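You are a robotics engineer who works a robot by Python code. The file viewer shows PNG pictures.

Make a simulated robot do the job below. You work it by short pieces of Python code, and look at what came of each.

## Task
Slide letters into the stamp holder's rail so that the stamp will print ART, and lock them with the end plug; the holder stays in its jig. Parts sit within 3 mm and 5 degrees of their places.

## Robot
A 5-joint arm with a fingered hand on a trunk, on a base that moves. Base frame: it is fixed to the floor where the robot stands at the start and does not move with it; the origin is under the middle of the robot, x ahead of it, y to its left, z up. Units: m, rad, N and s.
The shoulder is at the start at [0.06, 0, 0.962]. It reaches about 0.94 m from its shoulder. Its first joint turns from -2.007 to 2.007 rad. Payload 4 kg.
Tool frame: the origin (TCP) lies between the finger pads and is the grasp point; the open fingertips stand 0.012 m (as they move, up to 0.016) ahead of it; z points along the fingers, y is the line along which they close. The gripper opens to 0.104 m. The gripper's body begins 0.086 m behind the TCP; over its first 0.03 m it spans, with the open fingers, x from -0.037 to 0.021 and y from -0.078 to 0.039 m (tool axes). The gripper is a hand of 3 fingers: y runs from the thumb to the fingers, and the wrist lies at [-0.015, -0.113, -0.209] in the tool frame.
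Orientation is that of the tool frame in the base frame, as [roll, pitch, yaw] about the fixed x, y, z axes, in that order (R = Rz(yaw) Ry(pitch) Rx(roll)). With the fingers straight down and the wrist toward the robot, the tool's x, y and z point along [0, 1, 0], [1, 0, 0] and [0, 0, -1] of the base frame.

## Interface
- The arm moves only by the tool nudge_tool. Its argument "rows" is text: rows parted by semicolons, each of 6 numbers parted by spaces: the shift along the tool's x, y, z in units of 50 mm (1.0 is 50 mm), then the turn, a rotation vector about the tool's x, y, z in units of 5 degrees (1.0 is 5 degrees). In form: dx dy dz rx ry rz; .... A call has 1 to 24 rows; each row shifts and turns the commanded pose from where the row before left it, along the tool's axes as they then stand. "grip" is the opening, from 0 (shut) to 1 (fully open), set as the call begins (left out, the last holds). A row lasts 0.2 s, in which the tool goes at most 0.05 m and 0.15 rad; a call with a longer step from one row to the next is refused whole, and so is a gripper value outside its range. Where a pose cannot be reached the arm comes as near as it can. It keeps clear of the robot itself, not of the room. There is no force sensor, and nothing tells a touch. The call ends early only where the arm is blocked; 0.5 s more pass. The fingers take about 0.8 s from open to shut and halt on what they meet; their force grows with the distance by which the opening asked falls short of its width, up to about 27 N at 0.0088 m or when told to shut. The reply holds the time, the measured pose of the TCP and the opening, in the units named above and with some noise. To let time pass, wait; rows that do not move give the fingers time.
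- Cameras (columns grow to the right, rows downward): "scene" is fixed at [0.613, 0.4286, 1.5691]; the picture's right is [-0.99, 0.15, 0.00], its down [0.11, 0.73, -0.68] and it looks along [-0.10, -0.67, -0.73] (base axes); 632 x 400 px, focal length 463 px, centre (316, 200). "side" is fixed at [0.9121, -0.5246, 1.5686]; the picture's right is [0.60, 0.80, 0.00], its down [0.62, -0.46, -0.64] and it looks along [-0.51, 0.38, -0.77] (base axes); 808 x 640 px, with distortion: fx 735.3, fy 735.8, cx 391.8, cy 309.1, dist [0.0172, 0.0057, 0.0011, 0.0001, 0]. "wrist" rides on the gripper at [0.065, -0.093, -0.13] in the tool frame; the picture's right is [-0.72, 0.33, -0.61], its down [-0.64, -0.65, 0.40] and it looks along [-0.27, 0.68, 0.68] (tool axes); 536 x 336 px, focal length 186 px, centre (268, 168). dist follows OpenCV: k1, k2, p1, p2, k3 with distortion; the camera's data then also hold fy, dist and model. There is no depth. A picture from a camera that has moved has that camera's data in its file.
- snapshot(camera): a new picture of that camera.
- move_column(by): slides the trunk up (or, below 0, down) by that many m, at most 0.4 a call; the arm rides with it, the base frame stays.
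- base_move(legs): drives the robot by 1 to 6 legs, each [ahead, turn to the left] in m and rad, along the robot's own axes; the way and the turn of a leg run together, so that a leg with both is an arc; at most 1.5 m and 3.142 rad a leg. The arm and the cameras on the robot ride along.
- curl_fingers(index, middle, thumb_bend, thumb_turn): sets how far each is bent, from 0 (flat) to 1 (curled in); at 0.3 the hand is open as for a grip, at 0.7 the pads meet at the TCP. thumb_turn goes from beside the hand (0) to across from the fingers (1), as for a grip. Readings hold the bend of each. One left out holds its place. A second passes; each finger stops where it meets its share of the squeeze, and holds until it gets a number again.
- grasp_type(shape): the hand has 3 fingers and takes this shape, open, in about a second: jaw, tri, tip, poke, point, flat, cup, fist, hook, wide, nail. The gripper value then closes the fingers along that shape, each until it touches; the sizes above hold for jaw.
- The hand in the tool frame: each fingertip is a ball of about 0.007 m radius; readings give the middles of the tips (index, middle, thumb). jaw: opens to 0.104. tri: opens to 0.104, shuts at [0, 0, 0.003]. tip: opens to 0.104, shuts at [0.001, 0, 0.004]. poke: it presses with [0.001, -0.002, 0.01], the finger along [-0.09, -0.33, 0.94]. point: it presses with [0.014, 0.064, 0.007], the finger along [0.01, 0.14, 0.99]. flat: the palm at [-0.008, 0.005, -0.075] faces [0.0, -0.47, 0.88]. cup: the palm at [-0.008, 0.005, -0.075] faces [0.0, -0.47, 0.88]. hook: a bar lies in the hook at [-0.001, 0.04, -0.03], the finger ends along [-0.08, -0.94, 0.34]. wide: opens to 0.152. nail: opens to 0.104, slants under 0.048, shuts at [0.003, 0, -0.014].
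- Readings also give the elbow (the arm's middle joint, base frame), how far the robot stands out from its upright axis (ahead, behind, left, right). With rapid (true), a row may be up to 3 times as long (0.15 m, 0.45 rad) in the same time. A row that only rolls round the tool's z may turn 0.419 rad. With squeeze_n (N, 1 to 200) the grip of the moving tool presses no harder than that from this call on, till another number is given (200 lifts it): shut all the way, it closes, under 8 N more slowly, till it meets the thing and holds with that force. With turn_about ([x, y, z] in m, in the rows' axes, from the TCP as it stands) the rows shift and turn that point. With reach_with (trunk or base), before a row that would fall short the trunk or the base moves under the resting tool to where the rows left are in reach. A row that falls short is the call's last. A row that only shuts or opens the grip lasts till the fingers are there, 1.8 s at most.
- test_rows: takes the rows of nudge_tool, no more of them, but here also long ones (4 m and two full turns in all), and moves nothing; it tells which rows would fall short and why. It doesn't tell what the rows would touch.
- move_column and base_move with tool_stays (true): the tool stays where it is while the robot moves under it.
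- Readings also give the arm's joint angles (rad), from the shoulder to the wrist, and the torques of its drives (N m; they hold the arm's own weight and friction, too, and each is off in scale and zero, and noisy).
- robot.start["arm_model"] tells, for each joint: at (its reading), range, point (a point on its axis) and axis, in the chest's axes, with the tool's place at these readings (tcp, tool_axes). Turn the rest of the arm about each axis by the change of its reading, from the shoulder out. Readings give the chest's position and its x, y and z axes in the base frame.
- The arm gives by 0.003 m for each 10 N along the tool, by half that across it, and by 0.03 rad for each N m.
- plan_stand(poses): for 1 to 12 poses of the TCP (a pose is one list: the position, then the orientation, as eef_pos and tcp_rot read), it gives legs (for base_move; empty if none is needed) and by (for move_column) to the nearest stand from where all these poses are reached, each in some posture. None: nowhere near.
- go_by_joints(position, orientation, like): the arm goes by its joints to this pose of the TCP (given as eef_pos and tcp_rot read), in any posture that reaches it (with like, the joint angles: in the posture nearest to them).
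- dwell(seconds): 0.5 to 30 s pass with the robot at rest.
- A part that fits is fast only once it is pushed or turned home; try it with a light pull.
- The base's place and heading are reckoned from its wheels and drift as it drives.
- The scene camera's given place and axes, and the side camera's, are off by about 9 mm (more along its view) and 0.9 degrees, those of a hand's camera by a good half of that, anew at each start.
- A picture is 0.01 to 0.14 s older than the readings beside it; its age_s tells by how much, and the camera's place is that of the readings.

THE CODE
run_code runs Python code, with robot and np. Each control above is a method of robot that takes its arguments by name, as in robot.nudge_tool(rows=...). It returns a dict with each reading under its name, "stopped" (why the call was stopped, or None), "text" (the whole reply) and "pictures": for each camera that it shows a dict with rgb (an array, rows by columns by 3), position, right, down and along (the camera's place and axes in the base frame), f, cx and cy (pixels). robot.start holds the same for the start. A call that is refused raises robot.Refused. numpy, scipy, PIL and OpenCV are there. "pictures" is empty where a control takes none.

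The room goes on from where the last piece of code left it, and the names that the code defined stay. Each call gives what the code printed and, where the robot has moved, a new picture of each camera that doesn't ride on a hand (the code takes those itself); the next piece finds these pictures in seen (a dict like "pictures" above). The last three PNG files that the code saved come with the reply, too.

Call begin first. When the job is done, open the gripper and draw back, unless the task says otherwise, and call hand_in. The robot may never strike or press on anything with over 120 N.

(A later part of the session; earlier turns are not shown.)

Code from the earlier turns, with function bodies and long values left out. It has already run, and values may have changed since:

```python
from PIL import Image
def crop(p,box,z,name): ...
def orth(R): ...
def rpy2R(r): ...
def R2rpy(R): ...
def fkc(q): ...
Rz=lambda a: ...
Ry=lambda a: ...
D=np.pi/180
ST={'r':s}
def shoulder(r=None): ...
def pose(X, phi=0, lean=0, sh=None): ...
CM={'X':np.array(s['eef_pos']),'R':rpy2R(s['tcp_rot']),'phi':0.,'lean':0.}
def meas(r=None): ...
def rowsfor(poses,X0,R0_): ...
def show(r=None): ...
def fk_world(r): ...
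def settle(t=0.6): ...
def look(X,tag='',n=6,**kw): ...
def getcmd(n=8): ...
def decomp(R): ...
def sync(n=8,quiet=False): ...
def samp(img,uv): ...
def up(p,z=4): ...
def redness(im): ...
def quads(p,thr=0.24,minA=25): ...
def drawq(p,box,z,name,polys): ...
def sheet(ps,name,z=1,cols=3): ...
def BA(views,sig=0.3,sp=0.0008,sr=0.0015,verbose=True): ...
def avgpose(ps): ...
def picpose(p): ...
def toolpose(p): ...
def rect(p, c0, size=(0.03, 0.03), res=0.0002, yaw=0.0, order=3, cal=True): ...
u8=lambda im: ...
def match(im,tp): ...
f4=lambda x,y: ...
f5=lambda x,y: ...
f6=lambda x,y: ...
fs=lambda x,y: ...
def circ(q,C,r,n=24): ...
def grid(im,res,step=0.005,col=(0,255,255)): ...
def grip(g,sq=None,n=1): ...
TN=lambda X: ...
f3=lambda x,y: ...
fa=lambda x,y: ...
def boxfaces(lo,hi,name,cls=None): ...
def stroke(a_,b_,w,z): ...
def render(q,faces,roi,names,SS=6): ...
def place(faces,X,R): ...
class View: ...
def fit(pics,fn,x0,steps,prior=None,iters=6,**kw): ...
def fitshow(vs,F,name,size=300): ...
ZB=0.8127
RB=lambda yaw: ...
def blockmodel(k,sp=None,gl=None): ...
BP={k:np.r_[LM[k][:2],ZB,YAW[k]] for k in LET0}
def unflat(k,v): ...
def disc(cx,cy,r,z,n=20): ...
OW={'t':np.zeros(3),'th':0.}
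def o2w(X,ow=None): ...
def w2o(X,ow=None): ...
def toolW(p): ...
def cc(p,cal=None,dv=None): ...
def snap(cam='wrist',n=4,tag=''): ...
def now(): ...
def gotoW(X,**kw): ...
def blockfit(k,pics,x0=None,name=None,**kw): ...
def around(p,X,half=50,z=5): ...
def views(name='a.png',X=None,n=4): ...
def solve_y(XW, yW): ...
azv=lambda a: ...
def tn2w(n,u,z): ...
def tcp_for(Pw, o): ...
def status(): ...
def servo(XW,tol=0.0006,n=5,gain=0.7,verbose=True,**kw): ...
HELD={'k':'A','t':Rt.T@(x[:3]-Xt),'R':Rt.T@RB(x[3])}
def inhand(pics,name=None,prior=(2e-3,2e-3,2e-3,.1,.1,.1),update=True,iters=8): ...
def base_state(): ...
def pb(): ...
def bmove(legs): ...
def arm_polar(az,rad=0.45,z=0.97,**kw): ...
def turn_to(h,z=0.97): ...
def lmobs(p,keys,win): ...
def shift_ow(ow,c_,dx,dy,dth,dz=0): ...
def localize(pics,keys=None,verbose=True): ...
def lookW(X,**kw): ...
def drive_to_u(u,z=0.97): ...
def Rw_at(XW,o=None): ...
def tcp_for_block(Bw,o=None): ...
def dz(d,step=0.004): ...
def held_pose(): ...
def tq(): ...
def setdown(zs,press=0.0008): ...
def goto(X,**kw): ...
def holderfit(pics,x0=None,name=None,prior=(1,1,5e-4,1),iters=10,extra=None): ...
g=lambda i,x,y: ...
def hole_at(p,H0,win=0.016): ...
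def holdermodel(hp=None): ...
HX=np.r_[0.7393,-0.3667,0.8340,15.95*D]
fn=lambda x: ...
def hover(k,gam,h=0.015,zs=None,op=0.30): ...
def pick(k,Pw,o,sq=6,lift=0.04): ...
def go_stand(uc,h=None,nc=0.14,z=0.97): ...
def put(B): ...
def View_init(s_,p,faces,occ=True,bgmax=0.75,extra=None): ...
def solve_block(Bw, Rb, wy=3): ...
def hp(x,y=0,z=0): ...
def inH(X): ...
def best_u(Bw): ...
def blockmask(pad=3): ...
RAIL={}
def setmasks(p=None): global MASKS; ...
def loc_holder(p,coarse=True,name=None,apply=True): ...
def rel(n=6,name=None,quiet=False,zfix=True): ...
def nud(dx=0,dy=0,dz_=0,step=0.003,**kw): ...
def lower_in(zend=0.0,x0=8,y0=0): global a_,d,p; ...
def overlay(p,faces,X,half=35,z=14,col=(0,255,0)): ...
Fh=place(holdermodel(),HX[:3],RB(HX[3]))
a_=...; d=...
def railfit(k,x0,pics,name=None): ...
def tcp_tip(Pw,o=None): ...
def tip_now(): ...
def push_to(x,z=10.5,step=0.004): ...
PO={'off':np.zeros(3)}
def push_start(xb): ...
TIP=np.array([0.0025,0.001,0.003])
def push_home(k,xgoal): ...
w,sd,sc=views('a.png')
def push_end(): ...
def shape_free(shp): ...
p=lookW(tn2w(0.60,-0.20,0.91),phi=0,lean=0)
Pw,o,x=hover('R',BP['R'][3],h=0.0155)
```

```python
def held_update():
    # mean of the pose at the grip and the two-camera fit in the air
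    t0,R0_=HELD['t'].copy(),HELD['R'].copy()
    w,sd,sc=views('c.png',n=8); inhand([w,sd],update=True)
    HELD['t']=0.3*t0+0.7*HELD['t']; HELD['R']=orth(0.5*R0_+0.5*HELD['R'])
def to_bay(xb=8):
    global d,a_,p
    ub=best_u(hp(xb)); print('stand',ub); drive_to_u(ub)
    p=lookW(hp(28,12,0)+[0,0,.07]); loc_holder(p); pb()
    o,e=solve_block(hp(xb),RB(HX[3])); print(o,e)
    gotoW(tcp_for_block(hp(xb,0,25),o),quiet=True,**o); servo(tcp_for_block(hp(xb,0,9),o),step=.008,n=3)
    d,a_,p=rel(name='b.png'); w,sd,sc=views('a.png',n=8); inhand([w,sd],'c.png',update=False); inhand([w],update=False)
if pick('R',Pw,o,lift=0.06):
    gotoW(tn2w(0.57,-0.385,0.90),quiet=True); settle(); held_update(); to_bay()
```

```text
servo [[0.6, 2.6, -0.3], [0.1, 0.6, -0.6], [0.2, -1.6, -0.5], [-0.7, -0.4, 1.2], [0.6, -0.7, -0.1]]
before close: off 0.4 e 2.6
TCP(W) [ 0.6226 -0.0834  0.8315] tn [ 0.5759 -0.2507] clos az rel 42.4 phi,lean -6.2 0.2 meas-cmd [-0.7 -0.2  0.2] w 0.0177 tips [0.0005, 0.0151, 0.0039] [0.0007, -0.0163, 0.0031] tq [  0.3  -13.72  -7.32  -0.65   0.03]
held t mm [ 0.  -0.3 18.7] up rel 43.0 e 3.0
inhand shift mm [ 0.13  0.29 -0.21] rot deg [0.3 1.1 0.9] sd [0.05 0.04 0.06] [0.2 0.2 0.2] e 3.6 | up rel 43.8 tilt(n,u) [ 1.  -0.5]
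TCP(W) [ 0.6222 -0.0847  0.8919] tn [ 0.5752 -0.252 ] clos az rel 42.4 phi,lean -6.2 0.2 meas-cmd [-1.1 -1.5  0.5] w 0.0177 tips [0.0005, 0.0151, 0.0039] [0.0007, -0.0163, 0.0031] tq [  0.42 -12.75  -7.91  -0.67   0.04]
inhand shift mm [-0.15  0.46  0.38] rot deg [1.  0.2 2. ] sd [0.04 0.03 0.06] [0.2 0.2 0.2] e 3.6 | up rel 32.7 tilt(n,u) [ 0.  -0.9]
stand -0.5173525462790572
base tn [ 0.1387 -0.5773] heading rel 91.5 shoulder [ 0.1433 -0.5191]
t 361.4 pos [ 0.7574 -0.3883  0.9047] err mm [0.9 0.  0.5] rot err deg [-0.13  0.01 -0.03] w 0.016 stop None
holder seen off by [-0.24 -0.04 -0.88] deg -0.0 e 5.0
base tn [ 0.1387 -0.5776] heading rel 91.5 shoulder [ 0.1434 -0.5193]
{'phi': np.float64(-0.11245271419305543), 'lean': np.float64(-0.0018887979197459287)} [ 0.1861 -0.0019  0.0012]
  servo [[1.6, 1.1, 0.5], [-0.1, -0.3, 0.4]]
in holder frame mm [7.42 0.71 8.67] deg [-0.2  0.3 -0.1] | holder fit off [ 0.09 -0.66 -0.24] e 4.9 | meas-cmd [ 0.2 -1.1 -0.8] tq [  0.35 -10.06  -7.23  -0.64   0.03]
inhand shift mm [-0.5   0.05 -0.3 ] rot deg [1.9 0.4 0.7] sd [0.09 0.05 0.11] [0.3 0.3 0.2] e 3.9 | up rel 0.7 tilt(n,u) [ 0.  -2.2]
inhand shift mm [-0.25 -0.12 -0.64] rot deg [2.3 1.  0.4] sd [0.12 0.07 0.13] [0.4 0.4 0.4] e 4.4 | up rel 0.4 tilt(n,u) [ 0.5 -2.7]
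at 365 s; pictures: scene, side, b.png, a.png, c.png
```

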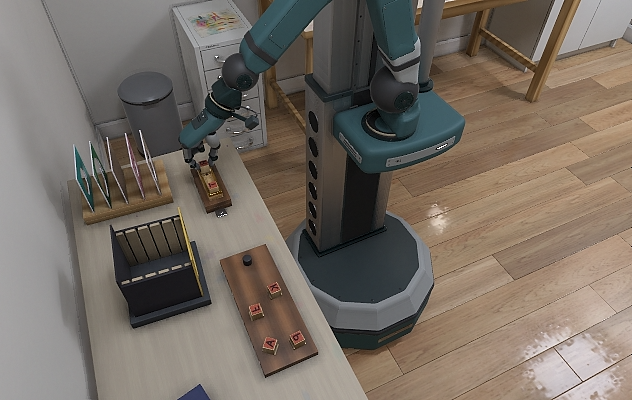

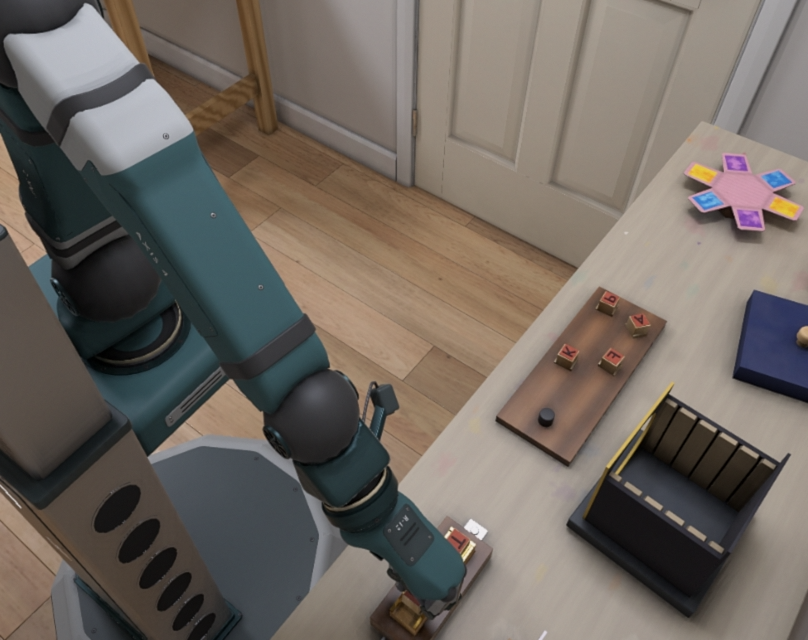

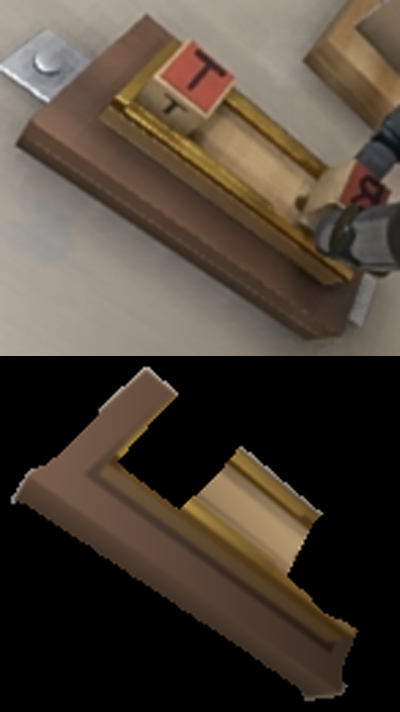

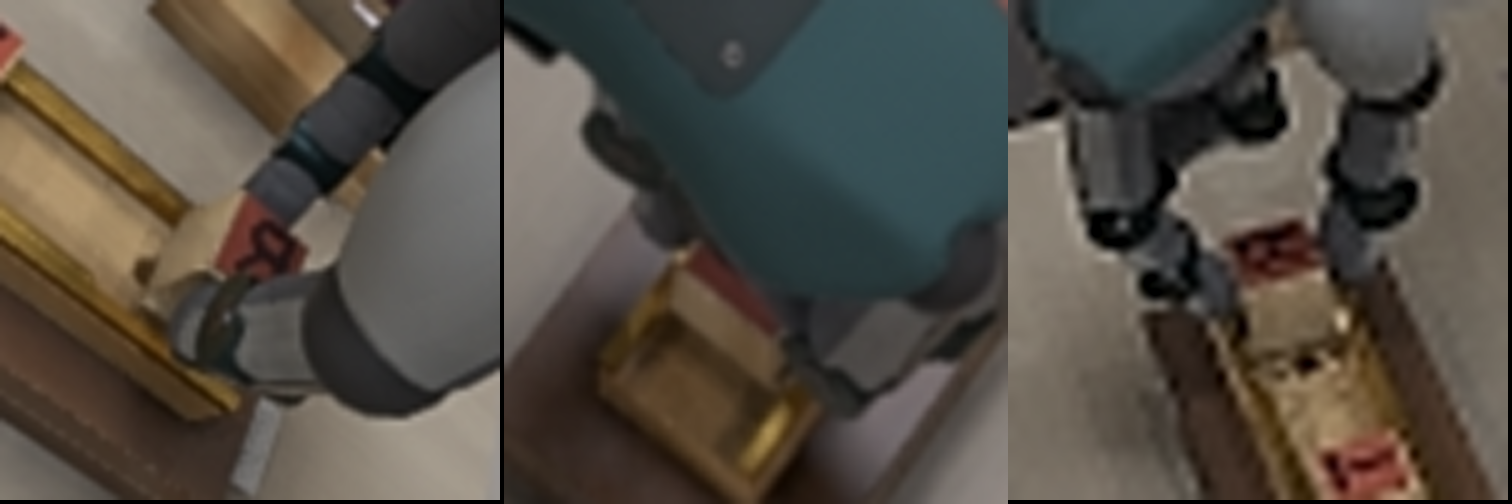

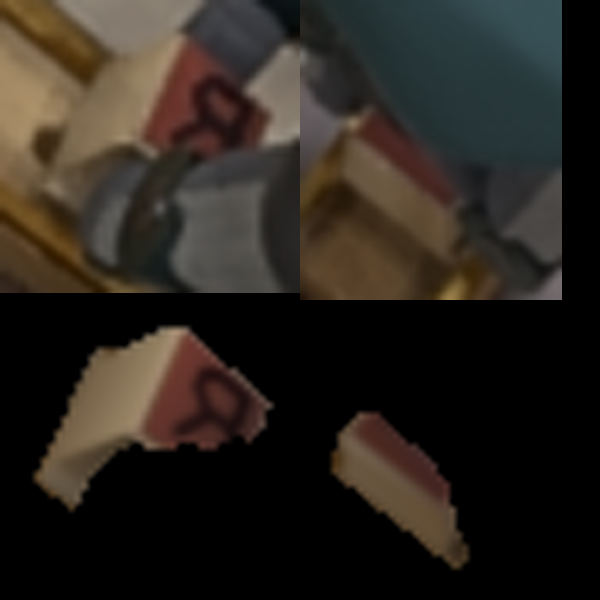

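```python
def lower_in(y0=0.35):
    global d,a_,p
    d,a_,p=rel(quiet=True); t0=tq()[3]; tries=0
    for i in range(22):
        ey=y0-d[1]; con=tq()[3]-t0>0.09
        if con and d[2]<1.7: print('on the floor'); return True
        if d[2]<-0.6: print('low'); return True
        if con:
            tries+=1
            if tries>4: print('stuck'); return False
            nud(0,np.clip(0.7*ey,-.8,.8) if abs(ey)>0.2 else 0.4*(-1)**tries,0.6)
        else:
            nud(0,np.clip(0.35*ey,-.4,.4) if abs(ey)>0.3 else 0,-min(1.5,max(0.8,d[2]-0.8)))
        d,a_,p=rel()
ok=lower_in()
w,sd,sc=views('a.png',n=8); Xb,Rb_=inhand([w,sd],update=False); print(inH(Xb))
Fb=[(v,'B'+c_) for v,c_ in place(blockmodel('R'),Xb,Rb_) if c_ not in('g','ign')]
Image.fromarray(overlay(w,Fh+Fb,Xb,30,13)).save('b.png')
```

```text
in holder frame mm [7.51 0.59 7.85] deg [-0.1  0.2 -0. ] | holder fit off [ 0.34 -0.07 -0.44] e 4.7 | meas-cmd [ 0.5 -1.   0.1] tq [  0.37 -10.03  -7.21  -0.64   0.02]
in holder frame mm [7.37 0.72 5.26] deg [-0.2  0.2 -0.2] | holder fit off [0.23 0.33 0.15] e 4.8 | meas-cmd [ 0.1  0.2 -0.9] tq [ 0.37 -9.96 -7.29 -0.67  0.04]
in holder frame mm [7.28 0.71 3.73] deg [-0.2  0.3 -0.2] | holder fit off [-0.1  -0.26  0.59] e 4.7 | meas-cmd [-0.2 -0.5 -0.9] tq [ 0.33 -9.97 -7.49 -0.76  0.05]
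in holder frame mm [6.53 0.23 2.69] deg [-0.2  0.4 -0.1] | holder fit off [ 0.08 -0.03  0.38] e 4.9 | meas-cmd [-0.7 -0.8 -0.3] tq [  0.31 -10.06  -7.53  -0.76   0.03]
in holder frame mm [6.39 0.77 1.04] deg [-0.2  0.3 -0.1] | holder fit off [ 0.4  -0.62  0.65] e 4.7 | meas-cmd [-0.5 -0.8 -0.2] tq [  0.38 -10.05  -7.45  -0.73   0.03]
in holder frame mm [7.41 0.26 0.95] deg [-0.2  0.3 -0.3] | holder fit off [ 0.07 -0.24  0.72] e 4.8 | meas-cmd [ 0.1 -0.8  0.7] tq [ 0.38 -9.92 -7.15 -0.64  0.03]
in holder frame mm [7.3  0.29 0.08] deg [-0.1  0.2 -0.1] | holder fit off [ 1.03 -0.19  0.29] e 5.0 | meas-cmd [ 0.5 -0.9 -0.2] tq [  0.49 -10.04  -7.18  -0.62   0.02]
in holder frame mm [ 6.45  0.7  -0.78] deg [-0.1  0.3 -0.2] | holder fit off [ 0.01 -0.3   0.62] e 4.8 | meas-cmd [-0.6 -0.1  0.1] tq [ 0.35 -9.47 -6.64 -0.53  0.05]
on the floor
inhand shift mm [ 0.48 -0.5  -0.32] rot deg [-0.1  0.9  0. ] sd [0.05 0.04 0.06] [0.2 0.2 0.2] e 3.8 | up rel 0.0 tilt(n,u) [ 1.  -0.5]
[ 7.02    0.5157 -0.4711]
at 374 s; pictures: scene, side, a.png, b.png
```

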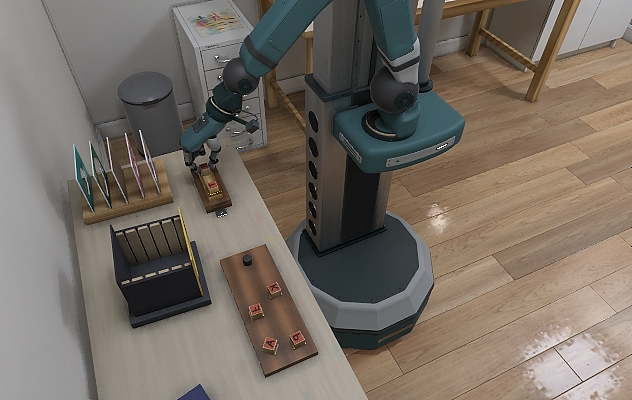

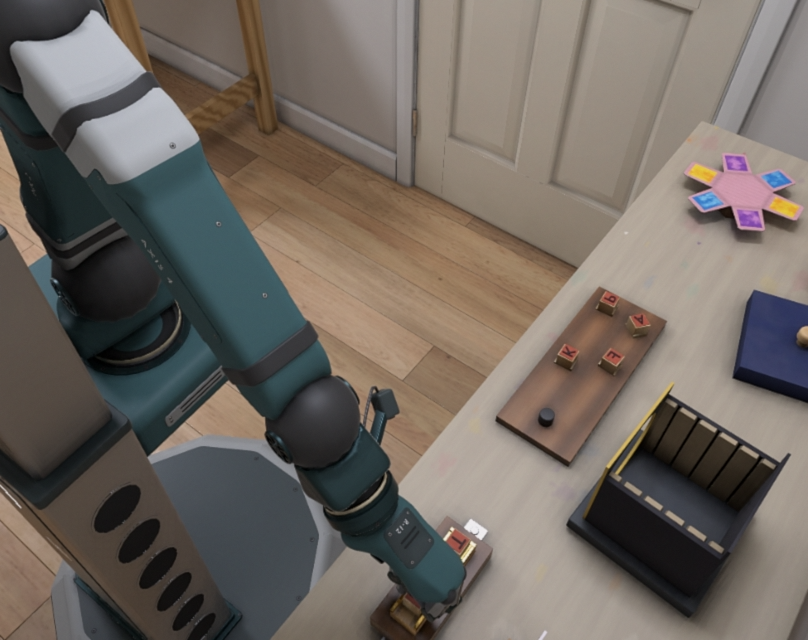

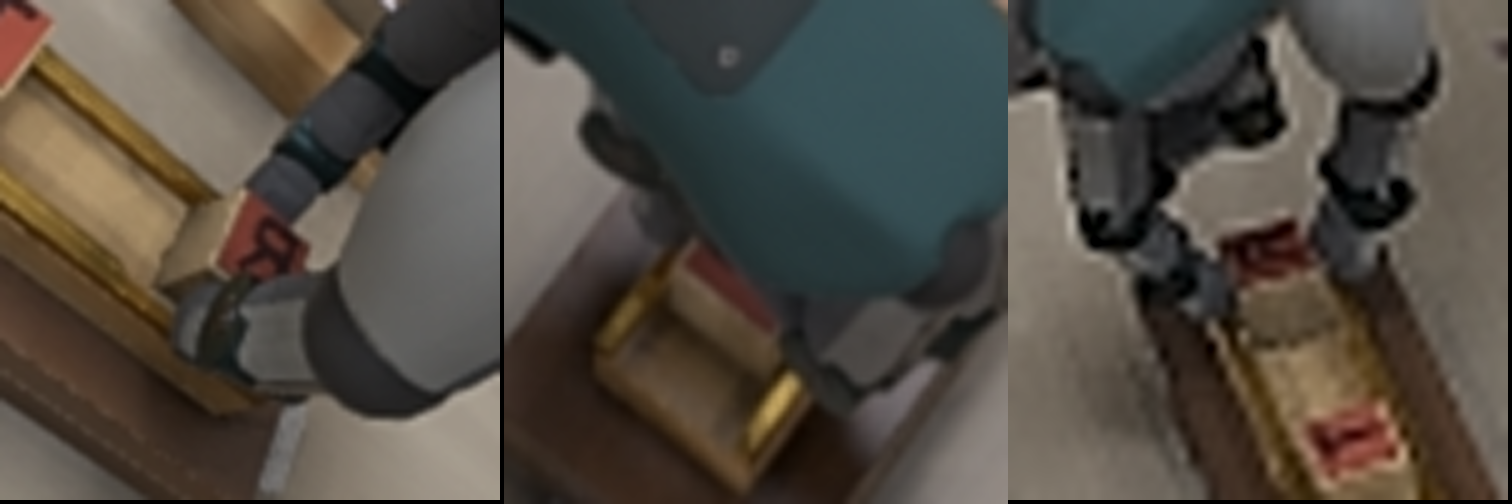

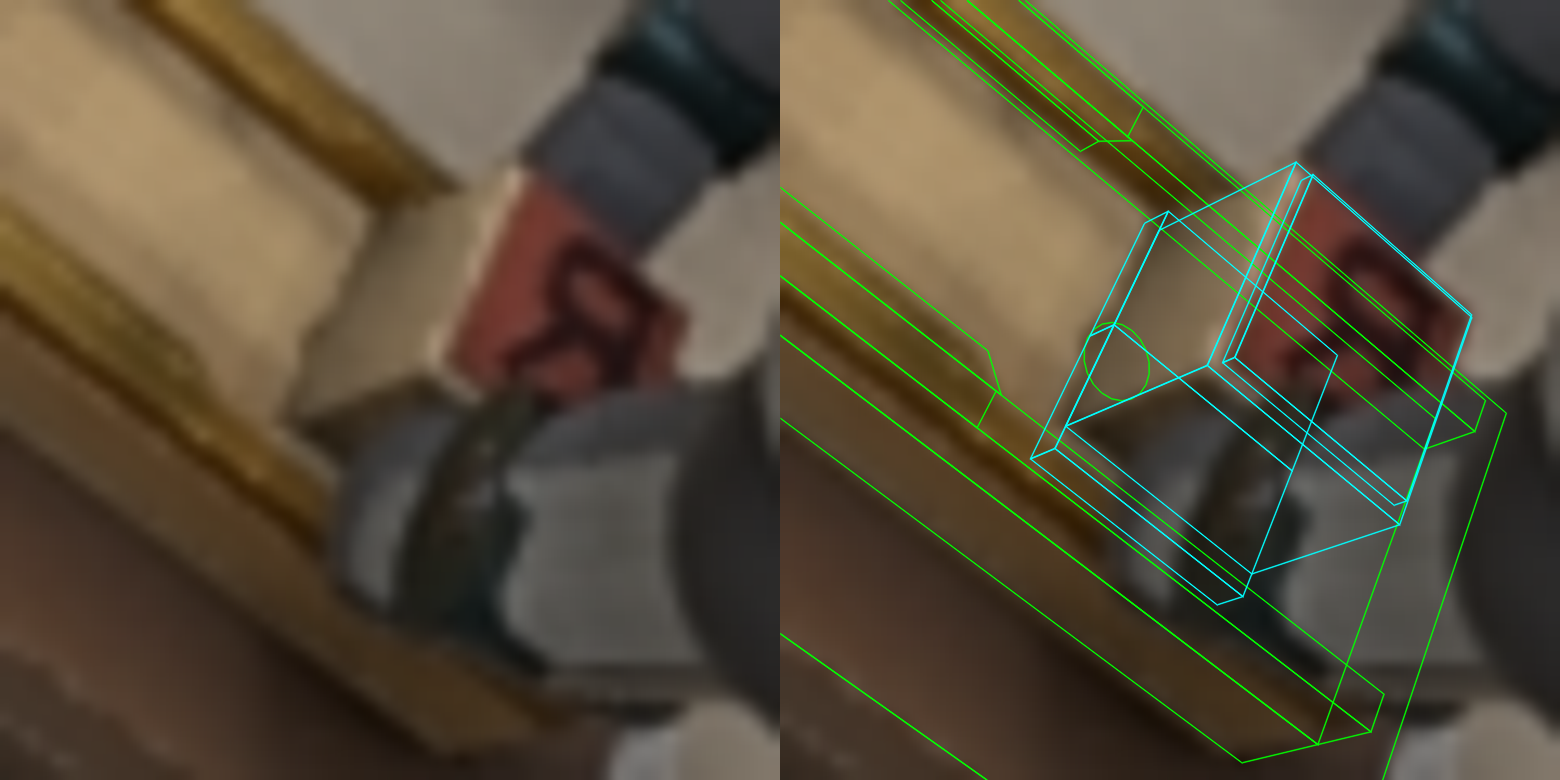

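```python
def release_and_look(k,xb):
    grip(0.30); settle(); dz(0.04,0.008); HELD['k']=None; RAIL[k]=np.r_[hp(xb),HX[3]]
    shape_free('poke')
    p=lookW(hp(35,5,62),phi=0,lean=0); loc_holder(p,coarse=False); crop(p,(130,90,350,260),5,'b.png')
    return inH(railfit(k,RAIL[k],[p])[:3])
xr=release_and_look('R',7)
if abs(xr[1])<1 and abs(RAIL['R'][3]-HX[3])<3.5*D and xr[2]<1.5:
    push_start(xr[0]); push_home('R',-40)
    w,sd,sc=views('a.png'); railfit('R',np.r_[hp(-40),HX[3]],[w],'c.png');
```

```text
poke [[0.0016, 0.005, 0.0037], [-0.008, -0.0032, -0.0454], [0.0121, 0.0022, -0.0364]]
t 384.2 pos [ 0.7529 -0.3969  0.8951] err mm [ 1.3 -0.2 -0.7] rot err deg [-0.11 -0.1   0.11] w 0.0 stop None
holder seen off by [ 0.31 -0.1  -0.36] deg 0.08 e 5.5
R in holder frame [6.96 0.15 0.08] yaw -0.4 e 4.7
  servo [[-1.1, -1.1, -1.1], [-0.7, -1.3, 0.1], [-0.4, 0.2, -0.8]]
tip [32.3  0.3 11.3] [ 0.36 -9.69 -6.79 -0.71  0.03]
tip [19.4 -0.3 10.3] lag [-0.9 -0.3 -0.2] tq [ 0.4  -9.56 -6.92 -0.7   0.01] finger [0.0025, 0.0, 0.0031]
tip [ 6.7 -1.1 10.2] lag [-1.6 -1.1 -0.3] tq [ 0.41 -9.5  -6.83 -0.7   0.04] finger [0.0025, 0.0, 0.0031]
tip [-5.1 -1.1 10.4] lag [-1.4 -1.1 -0.1] tq [ 0.39 -9.36 -6.79 -0.71  0.02] finger [0.0025, 0.0, 0.0031]
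tip [-17.5  -0.3  10.5] lag [-1.7 -0.3 -0. ] tq [ 0.35 -9.41 -6.77 -0.71  0.02] finger [0.0025, 0.0, 0.0031]
tip [-20.   -0.    9.1] lag [-1.5 -0.  -1.4] tq [ 0.39 -9.46 -6.66 -0.72  0.02] finger [0.0025, 0.0, 0.0031]
tip [-22.2  -0.5   9. ] lag [-2.2 -0.5 -1.5] tq [ 0.37 -9.41 -6.78 -0.71  0.02] finger [0.0025, 0.0, 0.0031]
tip [-24.3  -0.6   9.1] lag [-2.8 -0.6 -1.5] tq [ 0.19 -9.37 -6.75 -0.68  0.04] finger [0.0016, 0.0018, 0.0031]
tip [-25.1  -0.4   8.9] lag [-2.1 -0.4 -1.7] tq [-0.26 -9.34 -6.62 -0.67  0.06] finger [0.0016, 0.0018, 0.0031]
tip [-26.4  -0.5   9.9] lag [-1.9 -0.6 -0.6] tq [-1.27 -9.25 -6.46 -0.52  0.12] finger [0.0017, 0.0009, 0.0034]
at the stop
R in holder frame [-40.69   1.15   0.63] yaw -0.2 e 5.6
at 402 s; pictures: scene, side, b.png, a.png, c.png
```

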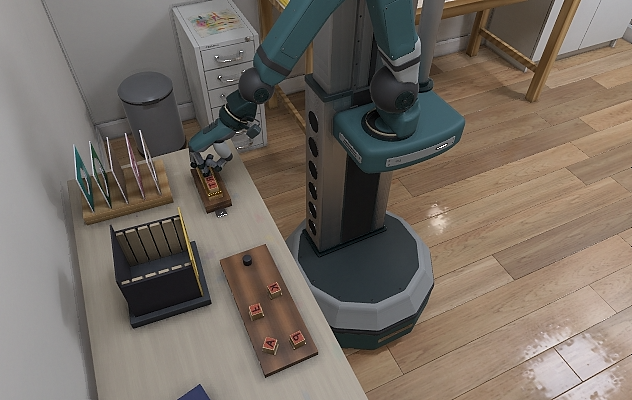

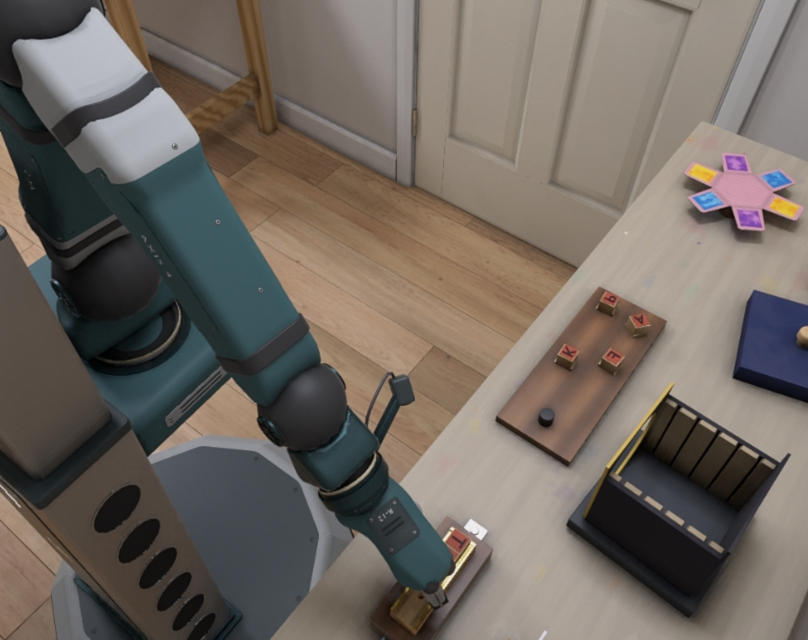

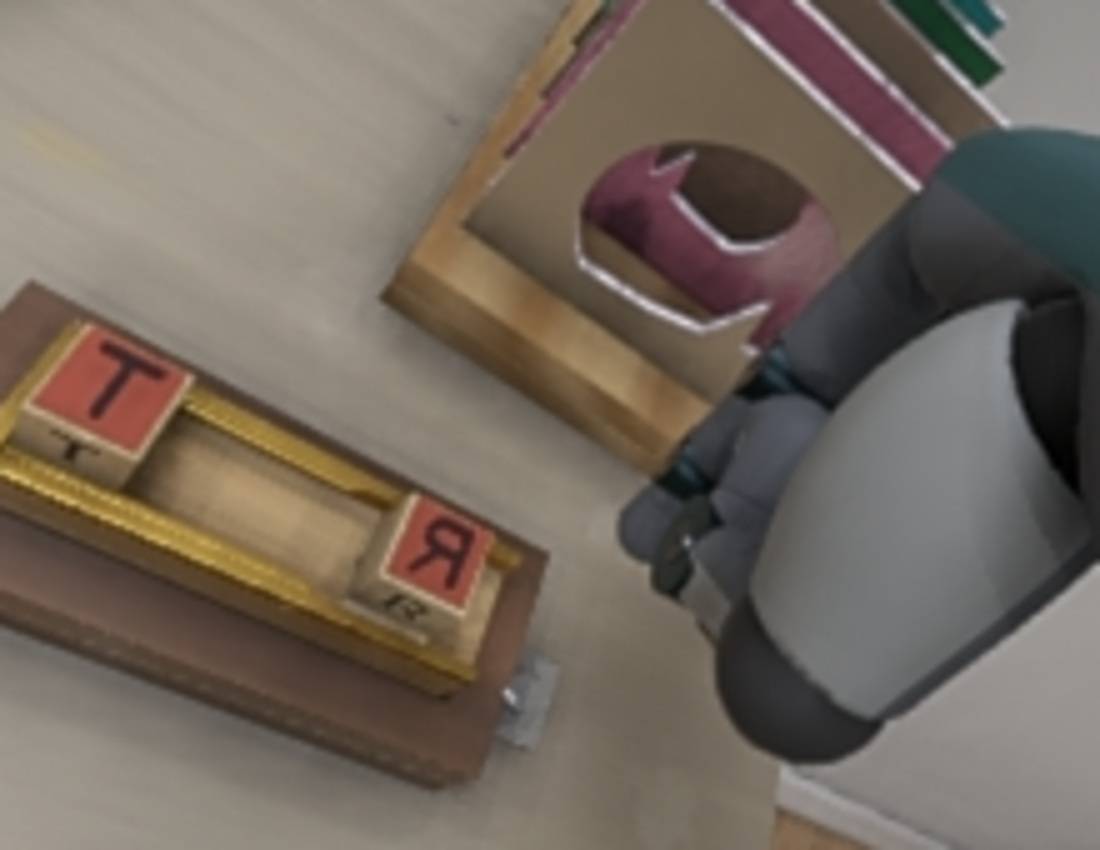

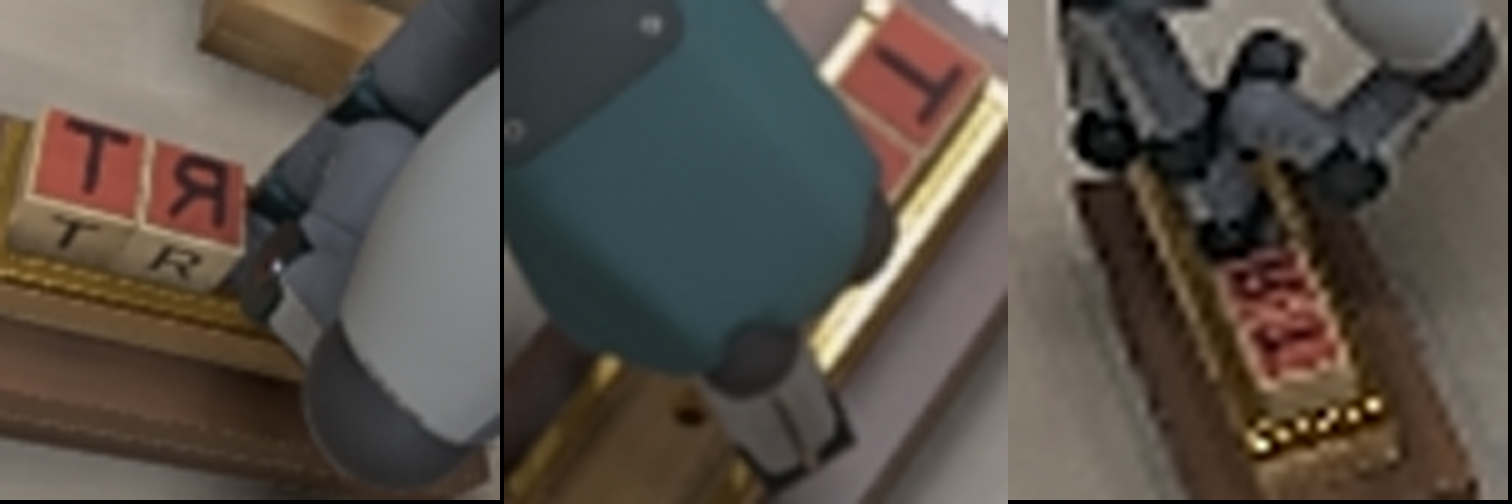

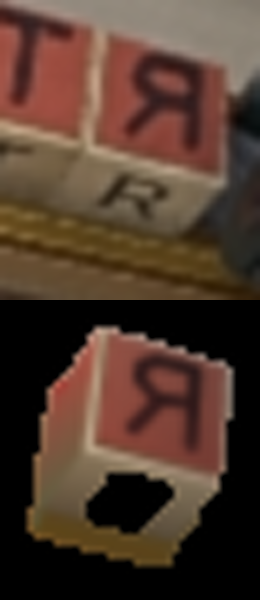

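```python
push_end(); p=lookW(hp(5,5,65),phi=0,lean=0); loc_holder(p,coarse=False); railfit('T',RAIL['T'],[p]); railfit('R',RAIL['R'],[p])
shape_free('tip'); grip(0.3)
go_stand(0.16,58*D)
p=lookW(tn2w(0.60,-0.20,0.91),phi=0,lean=0); localize([p]); pb()
Pw,o,x=hover('A',BP['A'][3],h=0.0155,zs=ZB)
```

```text
t 407.2 pos [ 0.7423 -0.3666  0.8988] err mm [-1.1  1.6  0.2] rot err deg [0.11 0.05 0.13] w 0.0 stop None
holder seen off by [ 0.37  0.3  -0.1 ] deg -0.0 e 4.3
T in holder frame [-60.3   -0.99   1.94] yaw 0.3 e 5.1
R in holder frame [-40.35  -0.34   0.27] yaw -0.4 e 5.2
tip [[0.0004, 0.0556, 0.0039], [-0.0091, -0.0034, -0.0471], [0.0, -0.0564, 0.003]]
base tn [0.1293 0.145 ] heading rel 57.4 shoulder [0.1636 0.1967]
t 423.8 pos [ 0.6337 -0.0258  0.9083] err mm [ 3.8  0.6 -1.2] rot err deg [ 0.11 -0.16  0.02] w 0.0334 stop None
loc [{'P': 0.98, 'F': 0.98, 'K': 0.96}] rms px 0.07 shift mm [-4.2 -0.5 -0.6] dth -0.5
base tn [0.1278 0.1498] heading rel 56.9 shoulder [0.1626 0.2011]
TCP(W) [0.6339 0.0735 0.8541] tn [ 0.6298 -0.103 ] clos az rel -38.2 phi,lean 3.6 0.1 meas-cmd [2.6 2.  0.6] w 0.0334 tips [-0.0004, 0.0232, 0.0041] [-0.0004, -0.0238, 0.0025] tq [  0.47 -13.75  -7.68  -0.64   0.04]
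A moved mm [-0.7 -0.9 -0. ] deg -1.2 e 3.5
at 427 s; pictures: scene, side, a.png, b.png
```

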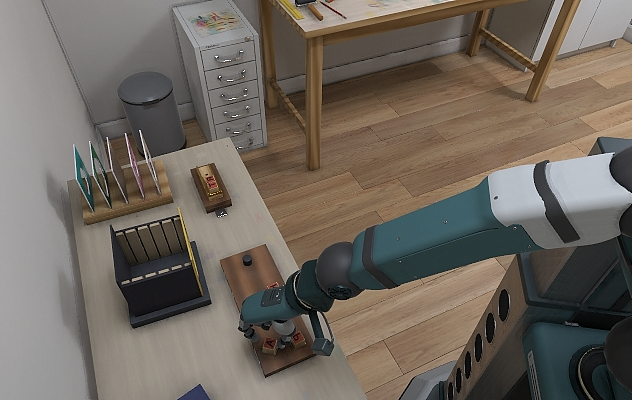

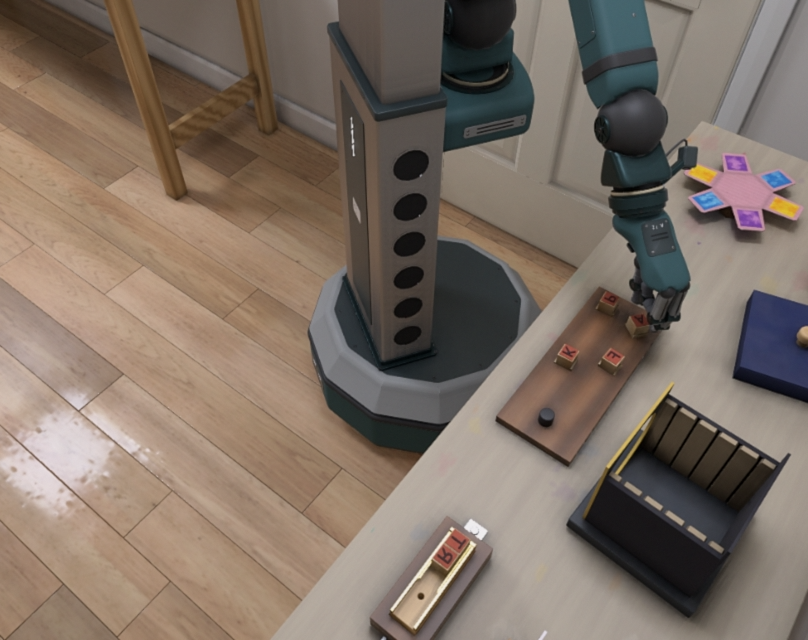

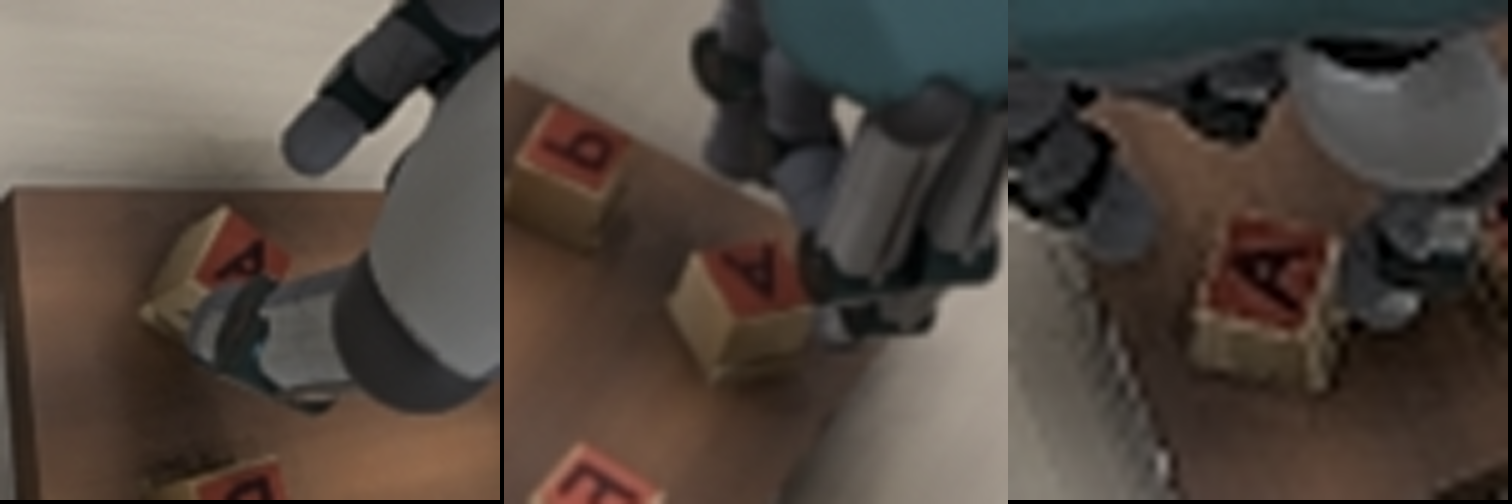

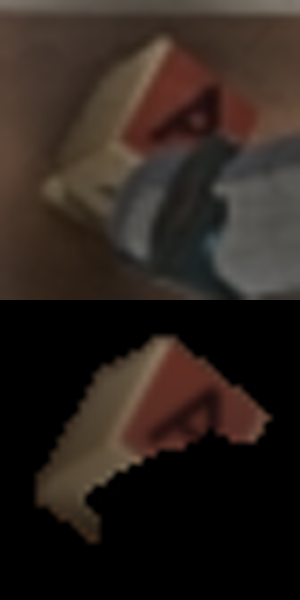

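```python
sync(); BP['A'][:2]=(BP['A'][:2]+x[:2])/2; BP['A'][2]=ZB; Pw[:2]=BP['A'][:2]
servo(tcp_for(Pw,o)+[0,0,.02],n=1)
if pick('A',Pw,o,lift=0.06):
    go_stand(-0.66)
    p=lookW(tn2w(0.60,-0.20,0.92)); localize([p]); pb()
    gotoW(tn2w(0.57,-0.385,0.90),quiet=True); settle(); held_update(); print(best_u(hp(8)))
```

```text
sync: dX mm [0.15 0.08 0.08] dR [ 0.01 -0.02 -0.01] res 0.0008
  servo [[-1.6, -3.1, 0.8], [-1.0, 0.9, -0.6]]
  servo [[-1.1, -0.9, 0.8], [0.1, 0.4, 0.2]]
before close: off 0.4 e 3.2
TCP(W) [0.6308 0.0705 0.8325] tn [ 0.626 -0.105] clos az rel -38.3 phi,lean 3.6 0.1 meas-cmd [0.7 0.1 0.5] w 0.0165 tips [0.0012, 0.0168, 0.004] [-0.0002, -0.0144, 0.0034] tq [  0.45 -13.56  -7.    -0.62   0.02]
held t mm [-0.9  1.8 19.3] up rel -36.8 e 2.7
inhand shift mm [-0.2   0.53  1.08] rot deg [-1.1 -0.4  0.8] sd [0.08 0.09 0.1 ] [0.4 0.4 0.2] e 3.7 | up rel -35.9 tilt(n,u) [-0.1  1.1]
TCP(W) [0.6302 0.0711 0.8923] tn [ 0.6256 -0.1043] clos az rel -38.3 phi,lean 3.6 0.1 meas-cmd [0.1 0.7 0.3] w 0.0165 tips [0.0012, 0.0168, 0.004] [-0.0002, -0.0144, 0.0034] tq [  0.31 -12.92  -7.99  -0.65   0.01]
base tn [ 0.1318 -0.666 ] heading rel 90.4 shoulder [ 0.1317 -0.6039]
t 451.0 pos [ 0.6339 -0.0237  0.9204] err mm [-0.5  2.1  0.2] rot err deg [ 0.2  -0.08 -0.02] w 0.0187 stop None
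loc [{'P': 0.97, 'F': 0.97, 'K': 0.97}] rms px 0.08 shift mm [ 8.3 -3.8  0. ] dth 0.0
base tn [ 0.1387 -0.6716] heading rel 90.4 shoulder [ 0.1386 -0.6094]
inhand shift mm [-1.44 -0.5   2.46] rot deg [1.2 0.9 0.3] sd [0.04 0.03 0.06] [0.2 0.2 0.2] e 3.7 | up rel 24.6 tilt(n,u) [ 0.4 -1.3]
-0.5844649844895234
at 454 s; pictures: scene, side, a.png, b.png, c.png
```

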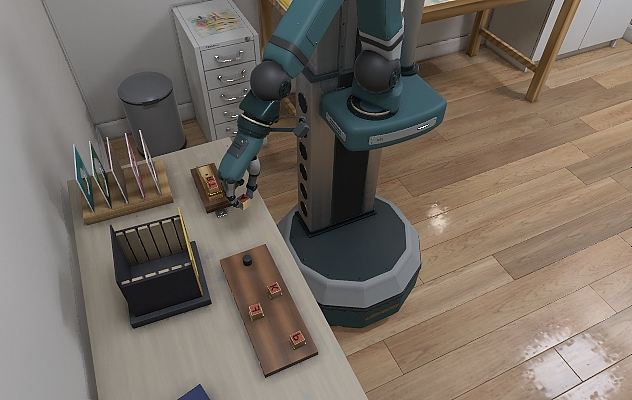

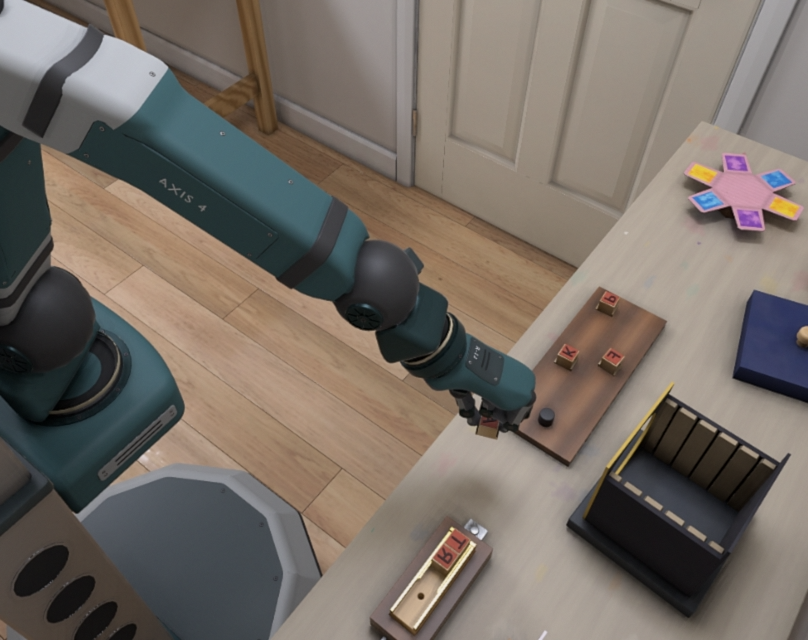

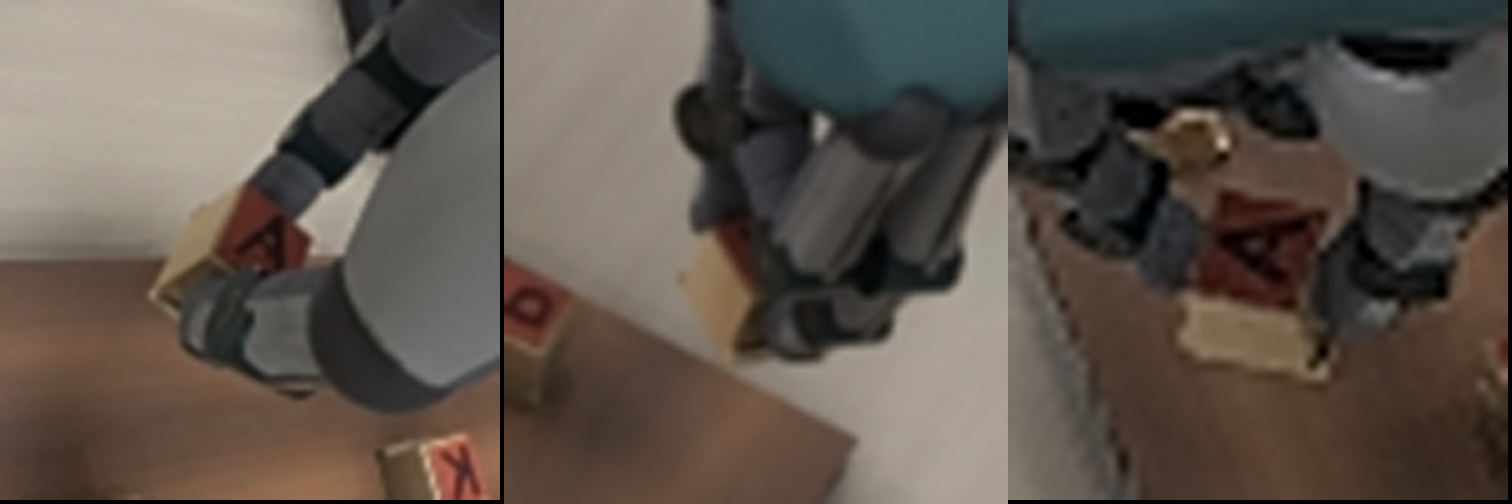

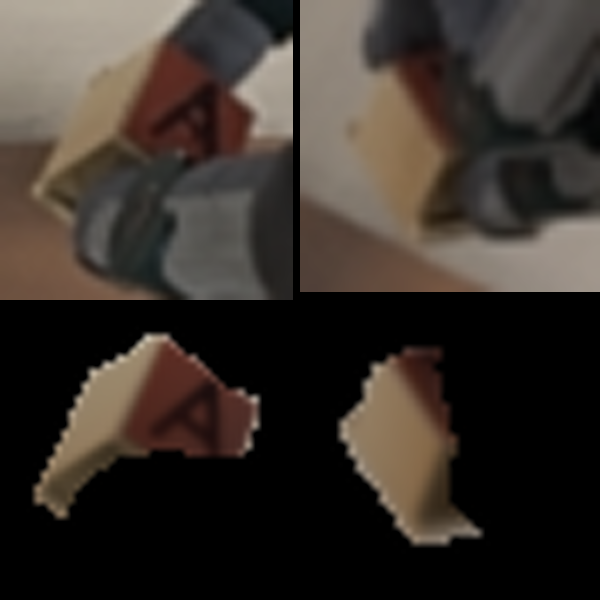

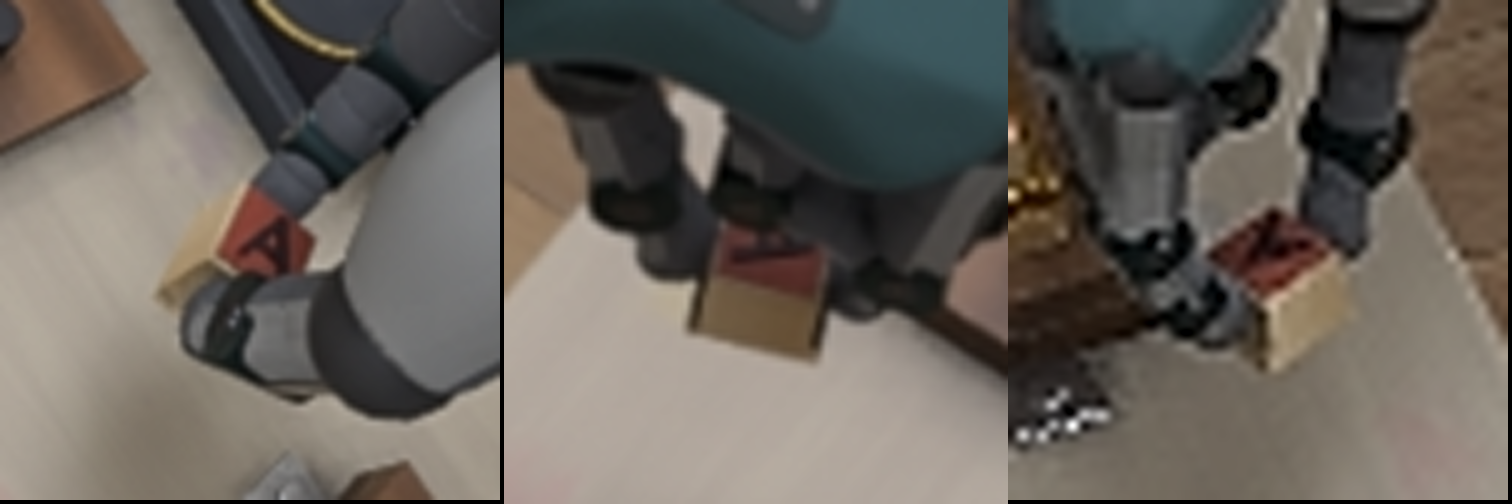

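```python
print(HELD['t']*1e3, ST['r']['fingertips'])
p=lookW(hp(28,12,0)+[0,0,.07]); loc_holder(p)
p=lookW(hp(10,5,0)+[0,0,.07]); loc_holder(p,coarse=False)
for X in (tn2w(0.58,-0.42,0.895),tn2w(0.58,-0.36,0.89)):
    gotoW(X,quiet=True); settle(); w,sd,sc=views('c.png',n=8); inhand([w,sd],'b.png',update=False); inhand([w],update=False)
    Xt,Rt=toolW(w); Xb,Rb_=inhand([w,sd],update=False); print('t',np.round(Rt.T@(Xb-Xt)*1e3,2),ST['r']['fingertips'])
```

```text
[-0.1656  0.7862 17.5642] [[0.0002, 0.0158, 0.0028], [-0.0093, -0.0017, -0.0586], [-0.0006, -0.0143, 0.0022]]
t 456.1 pos [ 0.759  -0.3834  0.9017] err mm [ 2.7 -0.3 -2.4] rot err deg [-0.12  0.    0.01] w 0.0198 stop None
holder seen off by [ 0.23  1.65 -0.61] deg 0.03 e 5.0
t 457.5 pos [ 0.7476 -0.3678  0.9016] err mm [ 1.5 -0.2 -2.2] rot err deg [ 0.02 -0.09 -0.07] w 0.0198 stop None
holder seen off by [ 0.39 -0.26 -0.73] deg 0.01 e 5.5
inhand shift mm [ 0.74 -0.35 -0.74] rot deg [-1.   0.4 -1.4] sd [0.04 0.02 0.06] [0.2 0.2 0.1] e 3.4 | up rel 18.2 tilt(n,u) [ 0.7 -0. ]
inhand shift mm [-0.4  -0.5   0.63] rot deg [-1.3  0.9 -1.4] sd [0.15 0.05 0.17] [0.3 0.3 0.2] e 4.2 | up rel 18.2 tilt(n,u) [1.2 0.2]
inhand shift mm [ 0.74 -0.35 -0.74] rot deg [-1.   0.4 -1.4] sd [0.04 0.02 0.06] [0.2 0.2 0.1] e 3.4 | up rel 18.2 tilt(n,u) [ 0.7 -0. ]
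t [-1.05  0.97 18.27] [[0.0002, 0.0158, 0.0028], [-0.0093, -0.0017, -0.0586], [-0.0006, -0.0143, 0.0022]]
inhand shift mm [ 0.82 -0.21 -0.52] rot deg [-0.5 -0.7 -1.1] sd [0.04 0.03 0.06] [0.2 0.2 0.2] e 3.3 | up rel 25.0 tilt(n,u) [-0.3 -0.1]
inhand shift mm [ 1.31 -0.27 -1.17] rot deg [-1.6 -0.6 -1.8] sd [0.11 0.06 0.11] [0.3 0.3 0.3] e 3.8 | up rel 24.3 tilt(n,u) [0.1 1. ]
inhand shift mm [ 0.82 -0.21 -0.52] rot deg [-0.5 -0.7 -1.1] sd [0.04 0.03 0.06] [0.2 0.2 0.2] e 3.3 | up rel 25.0 tilt(n,u) [-0.3 -0.1]
t [-1.1   1.33 18.05] [[0.0002, 0.0158, 0.0028], [-0.0093, -0.0017, -0.0586], [-0.0006, -0.0143, 0.0022]]
at 461 s; pictures: scene, side, c.png, b.png
```

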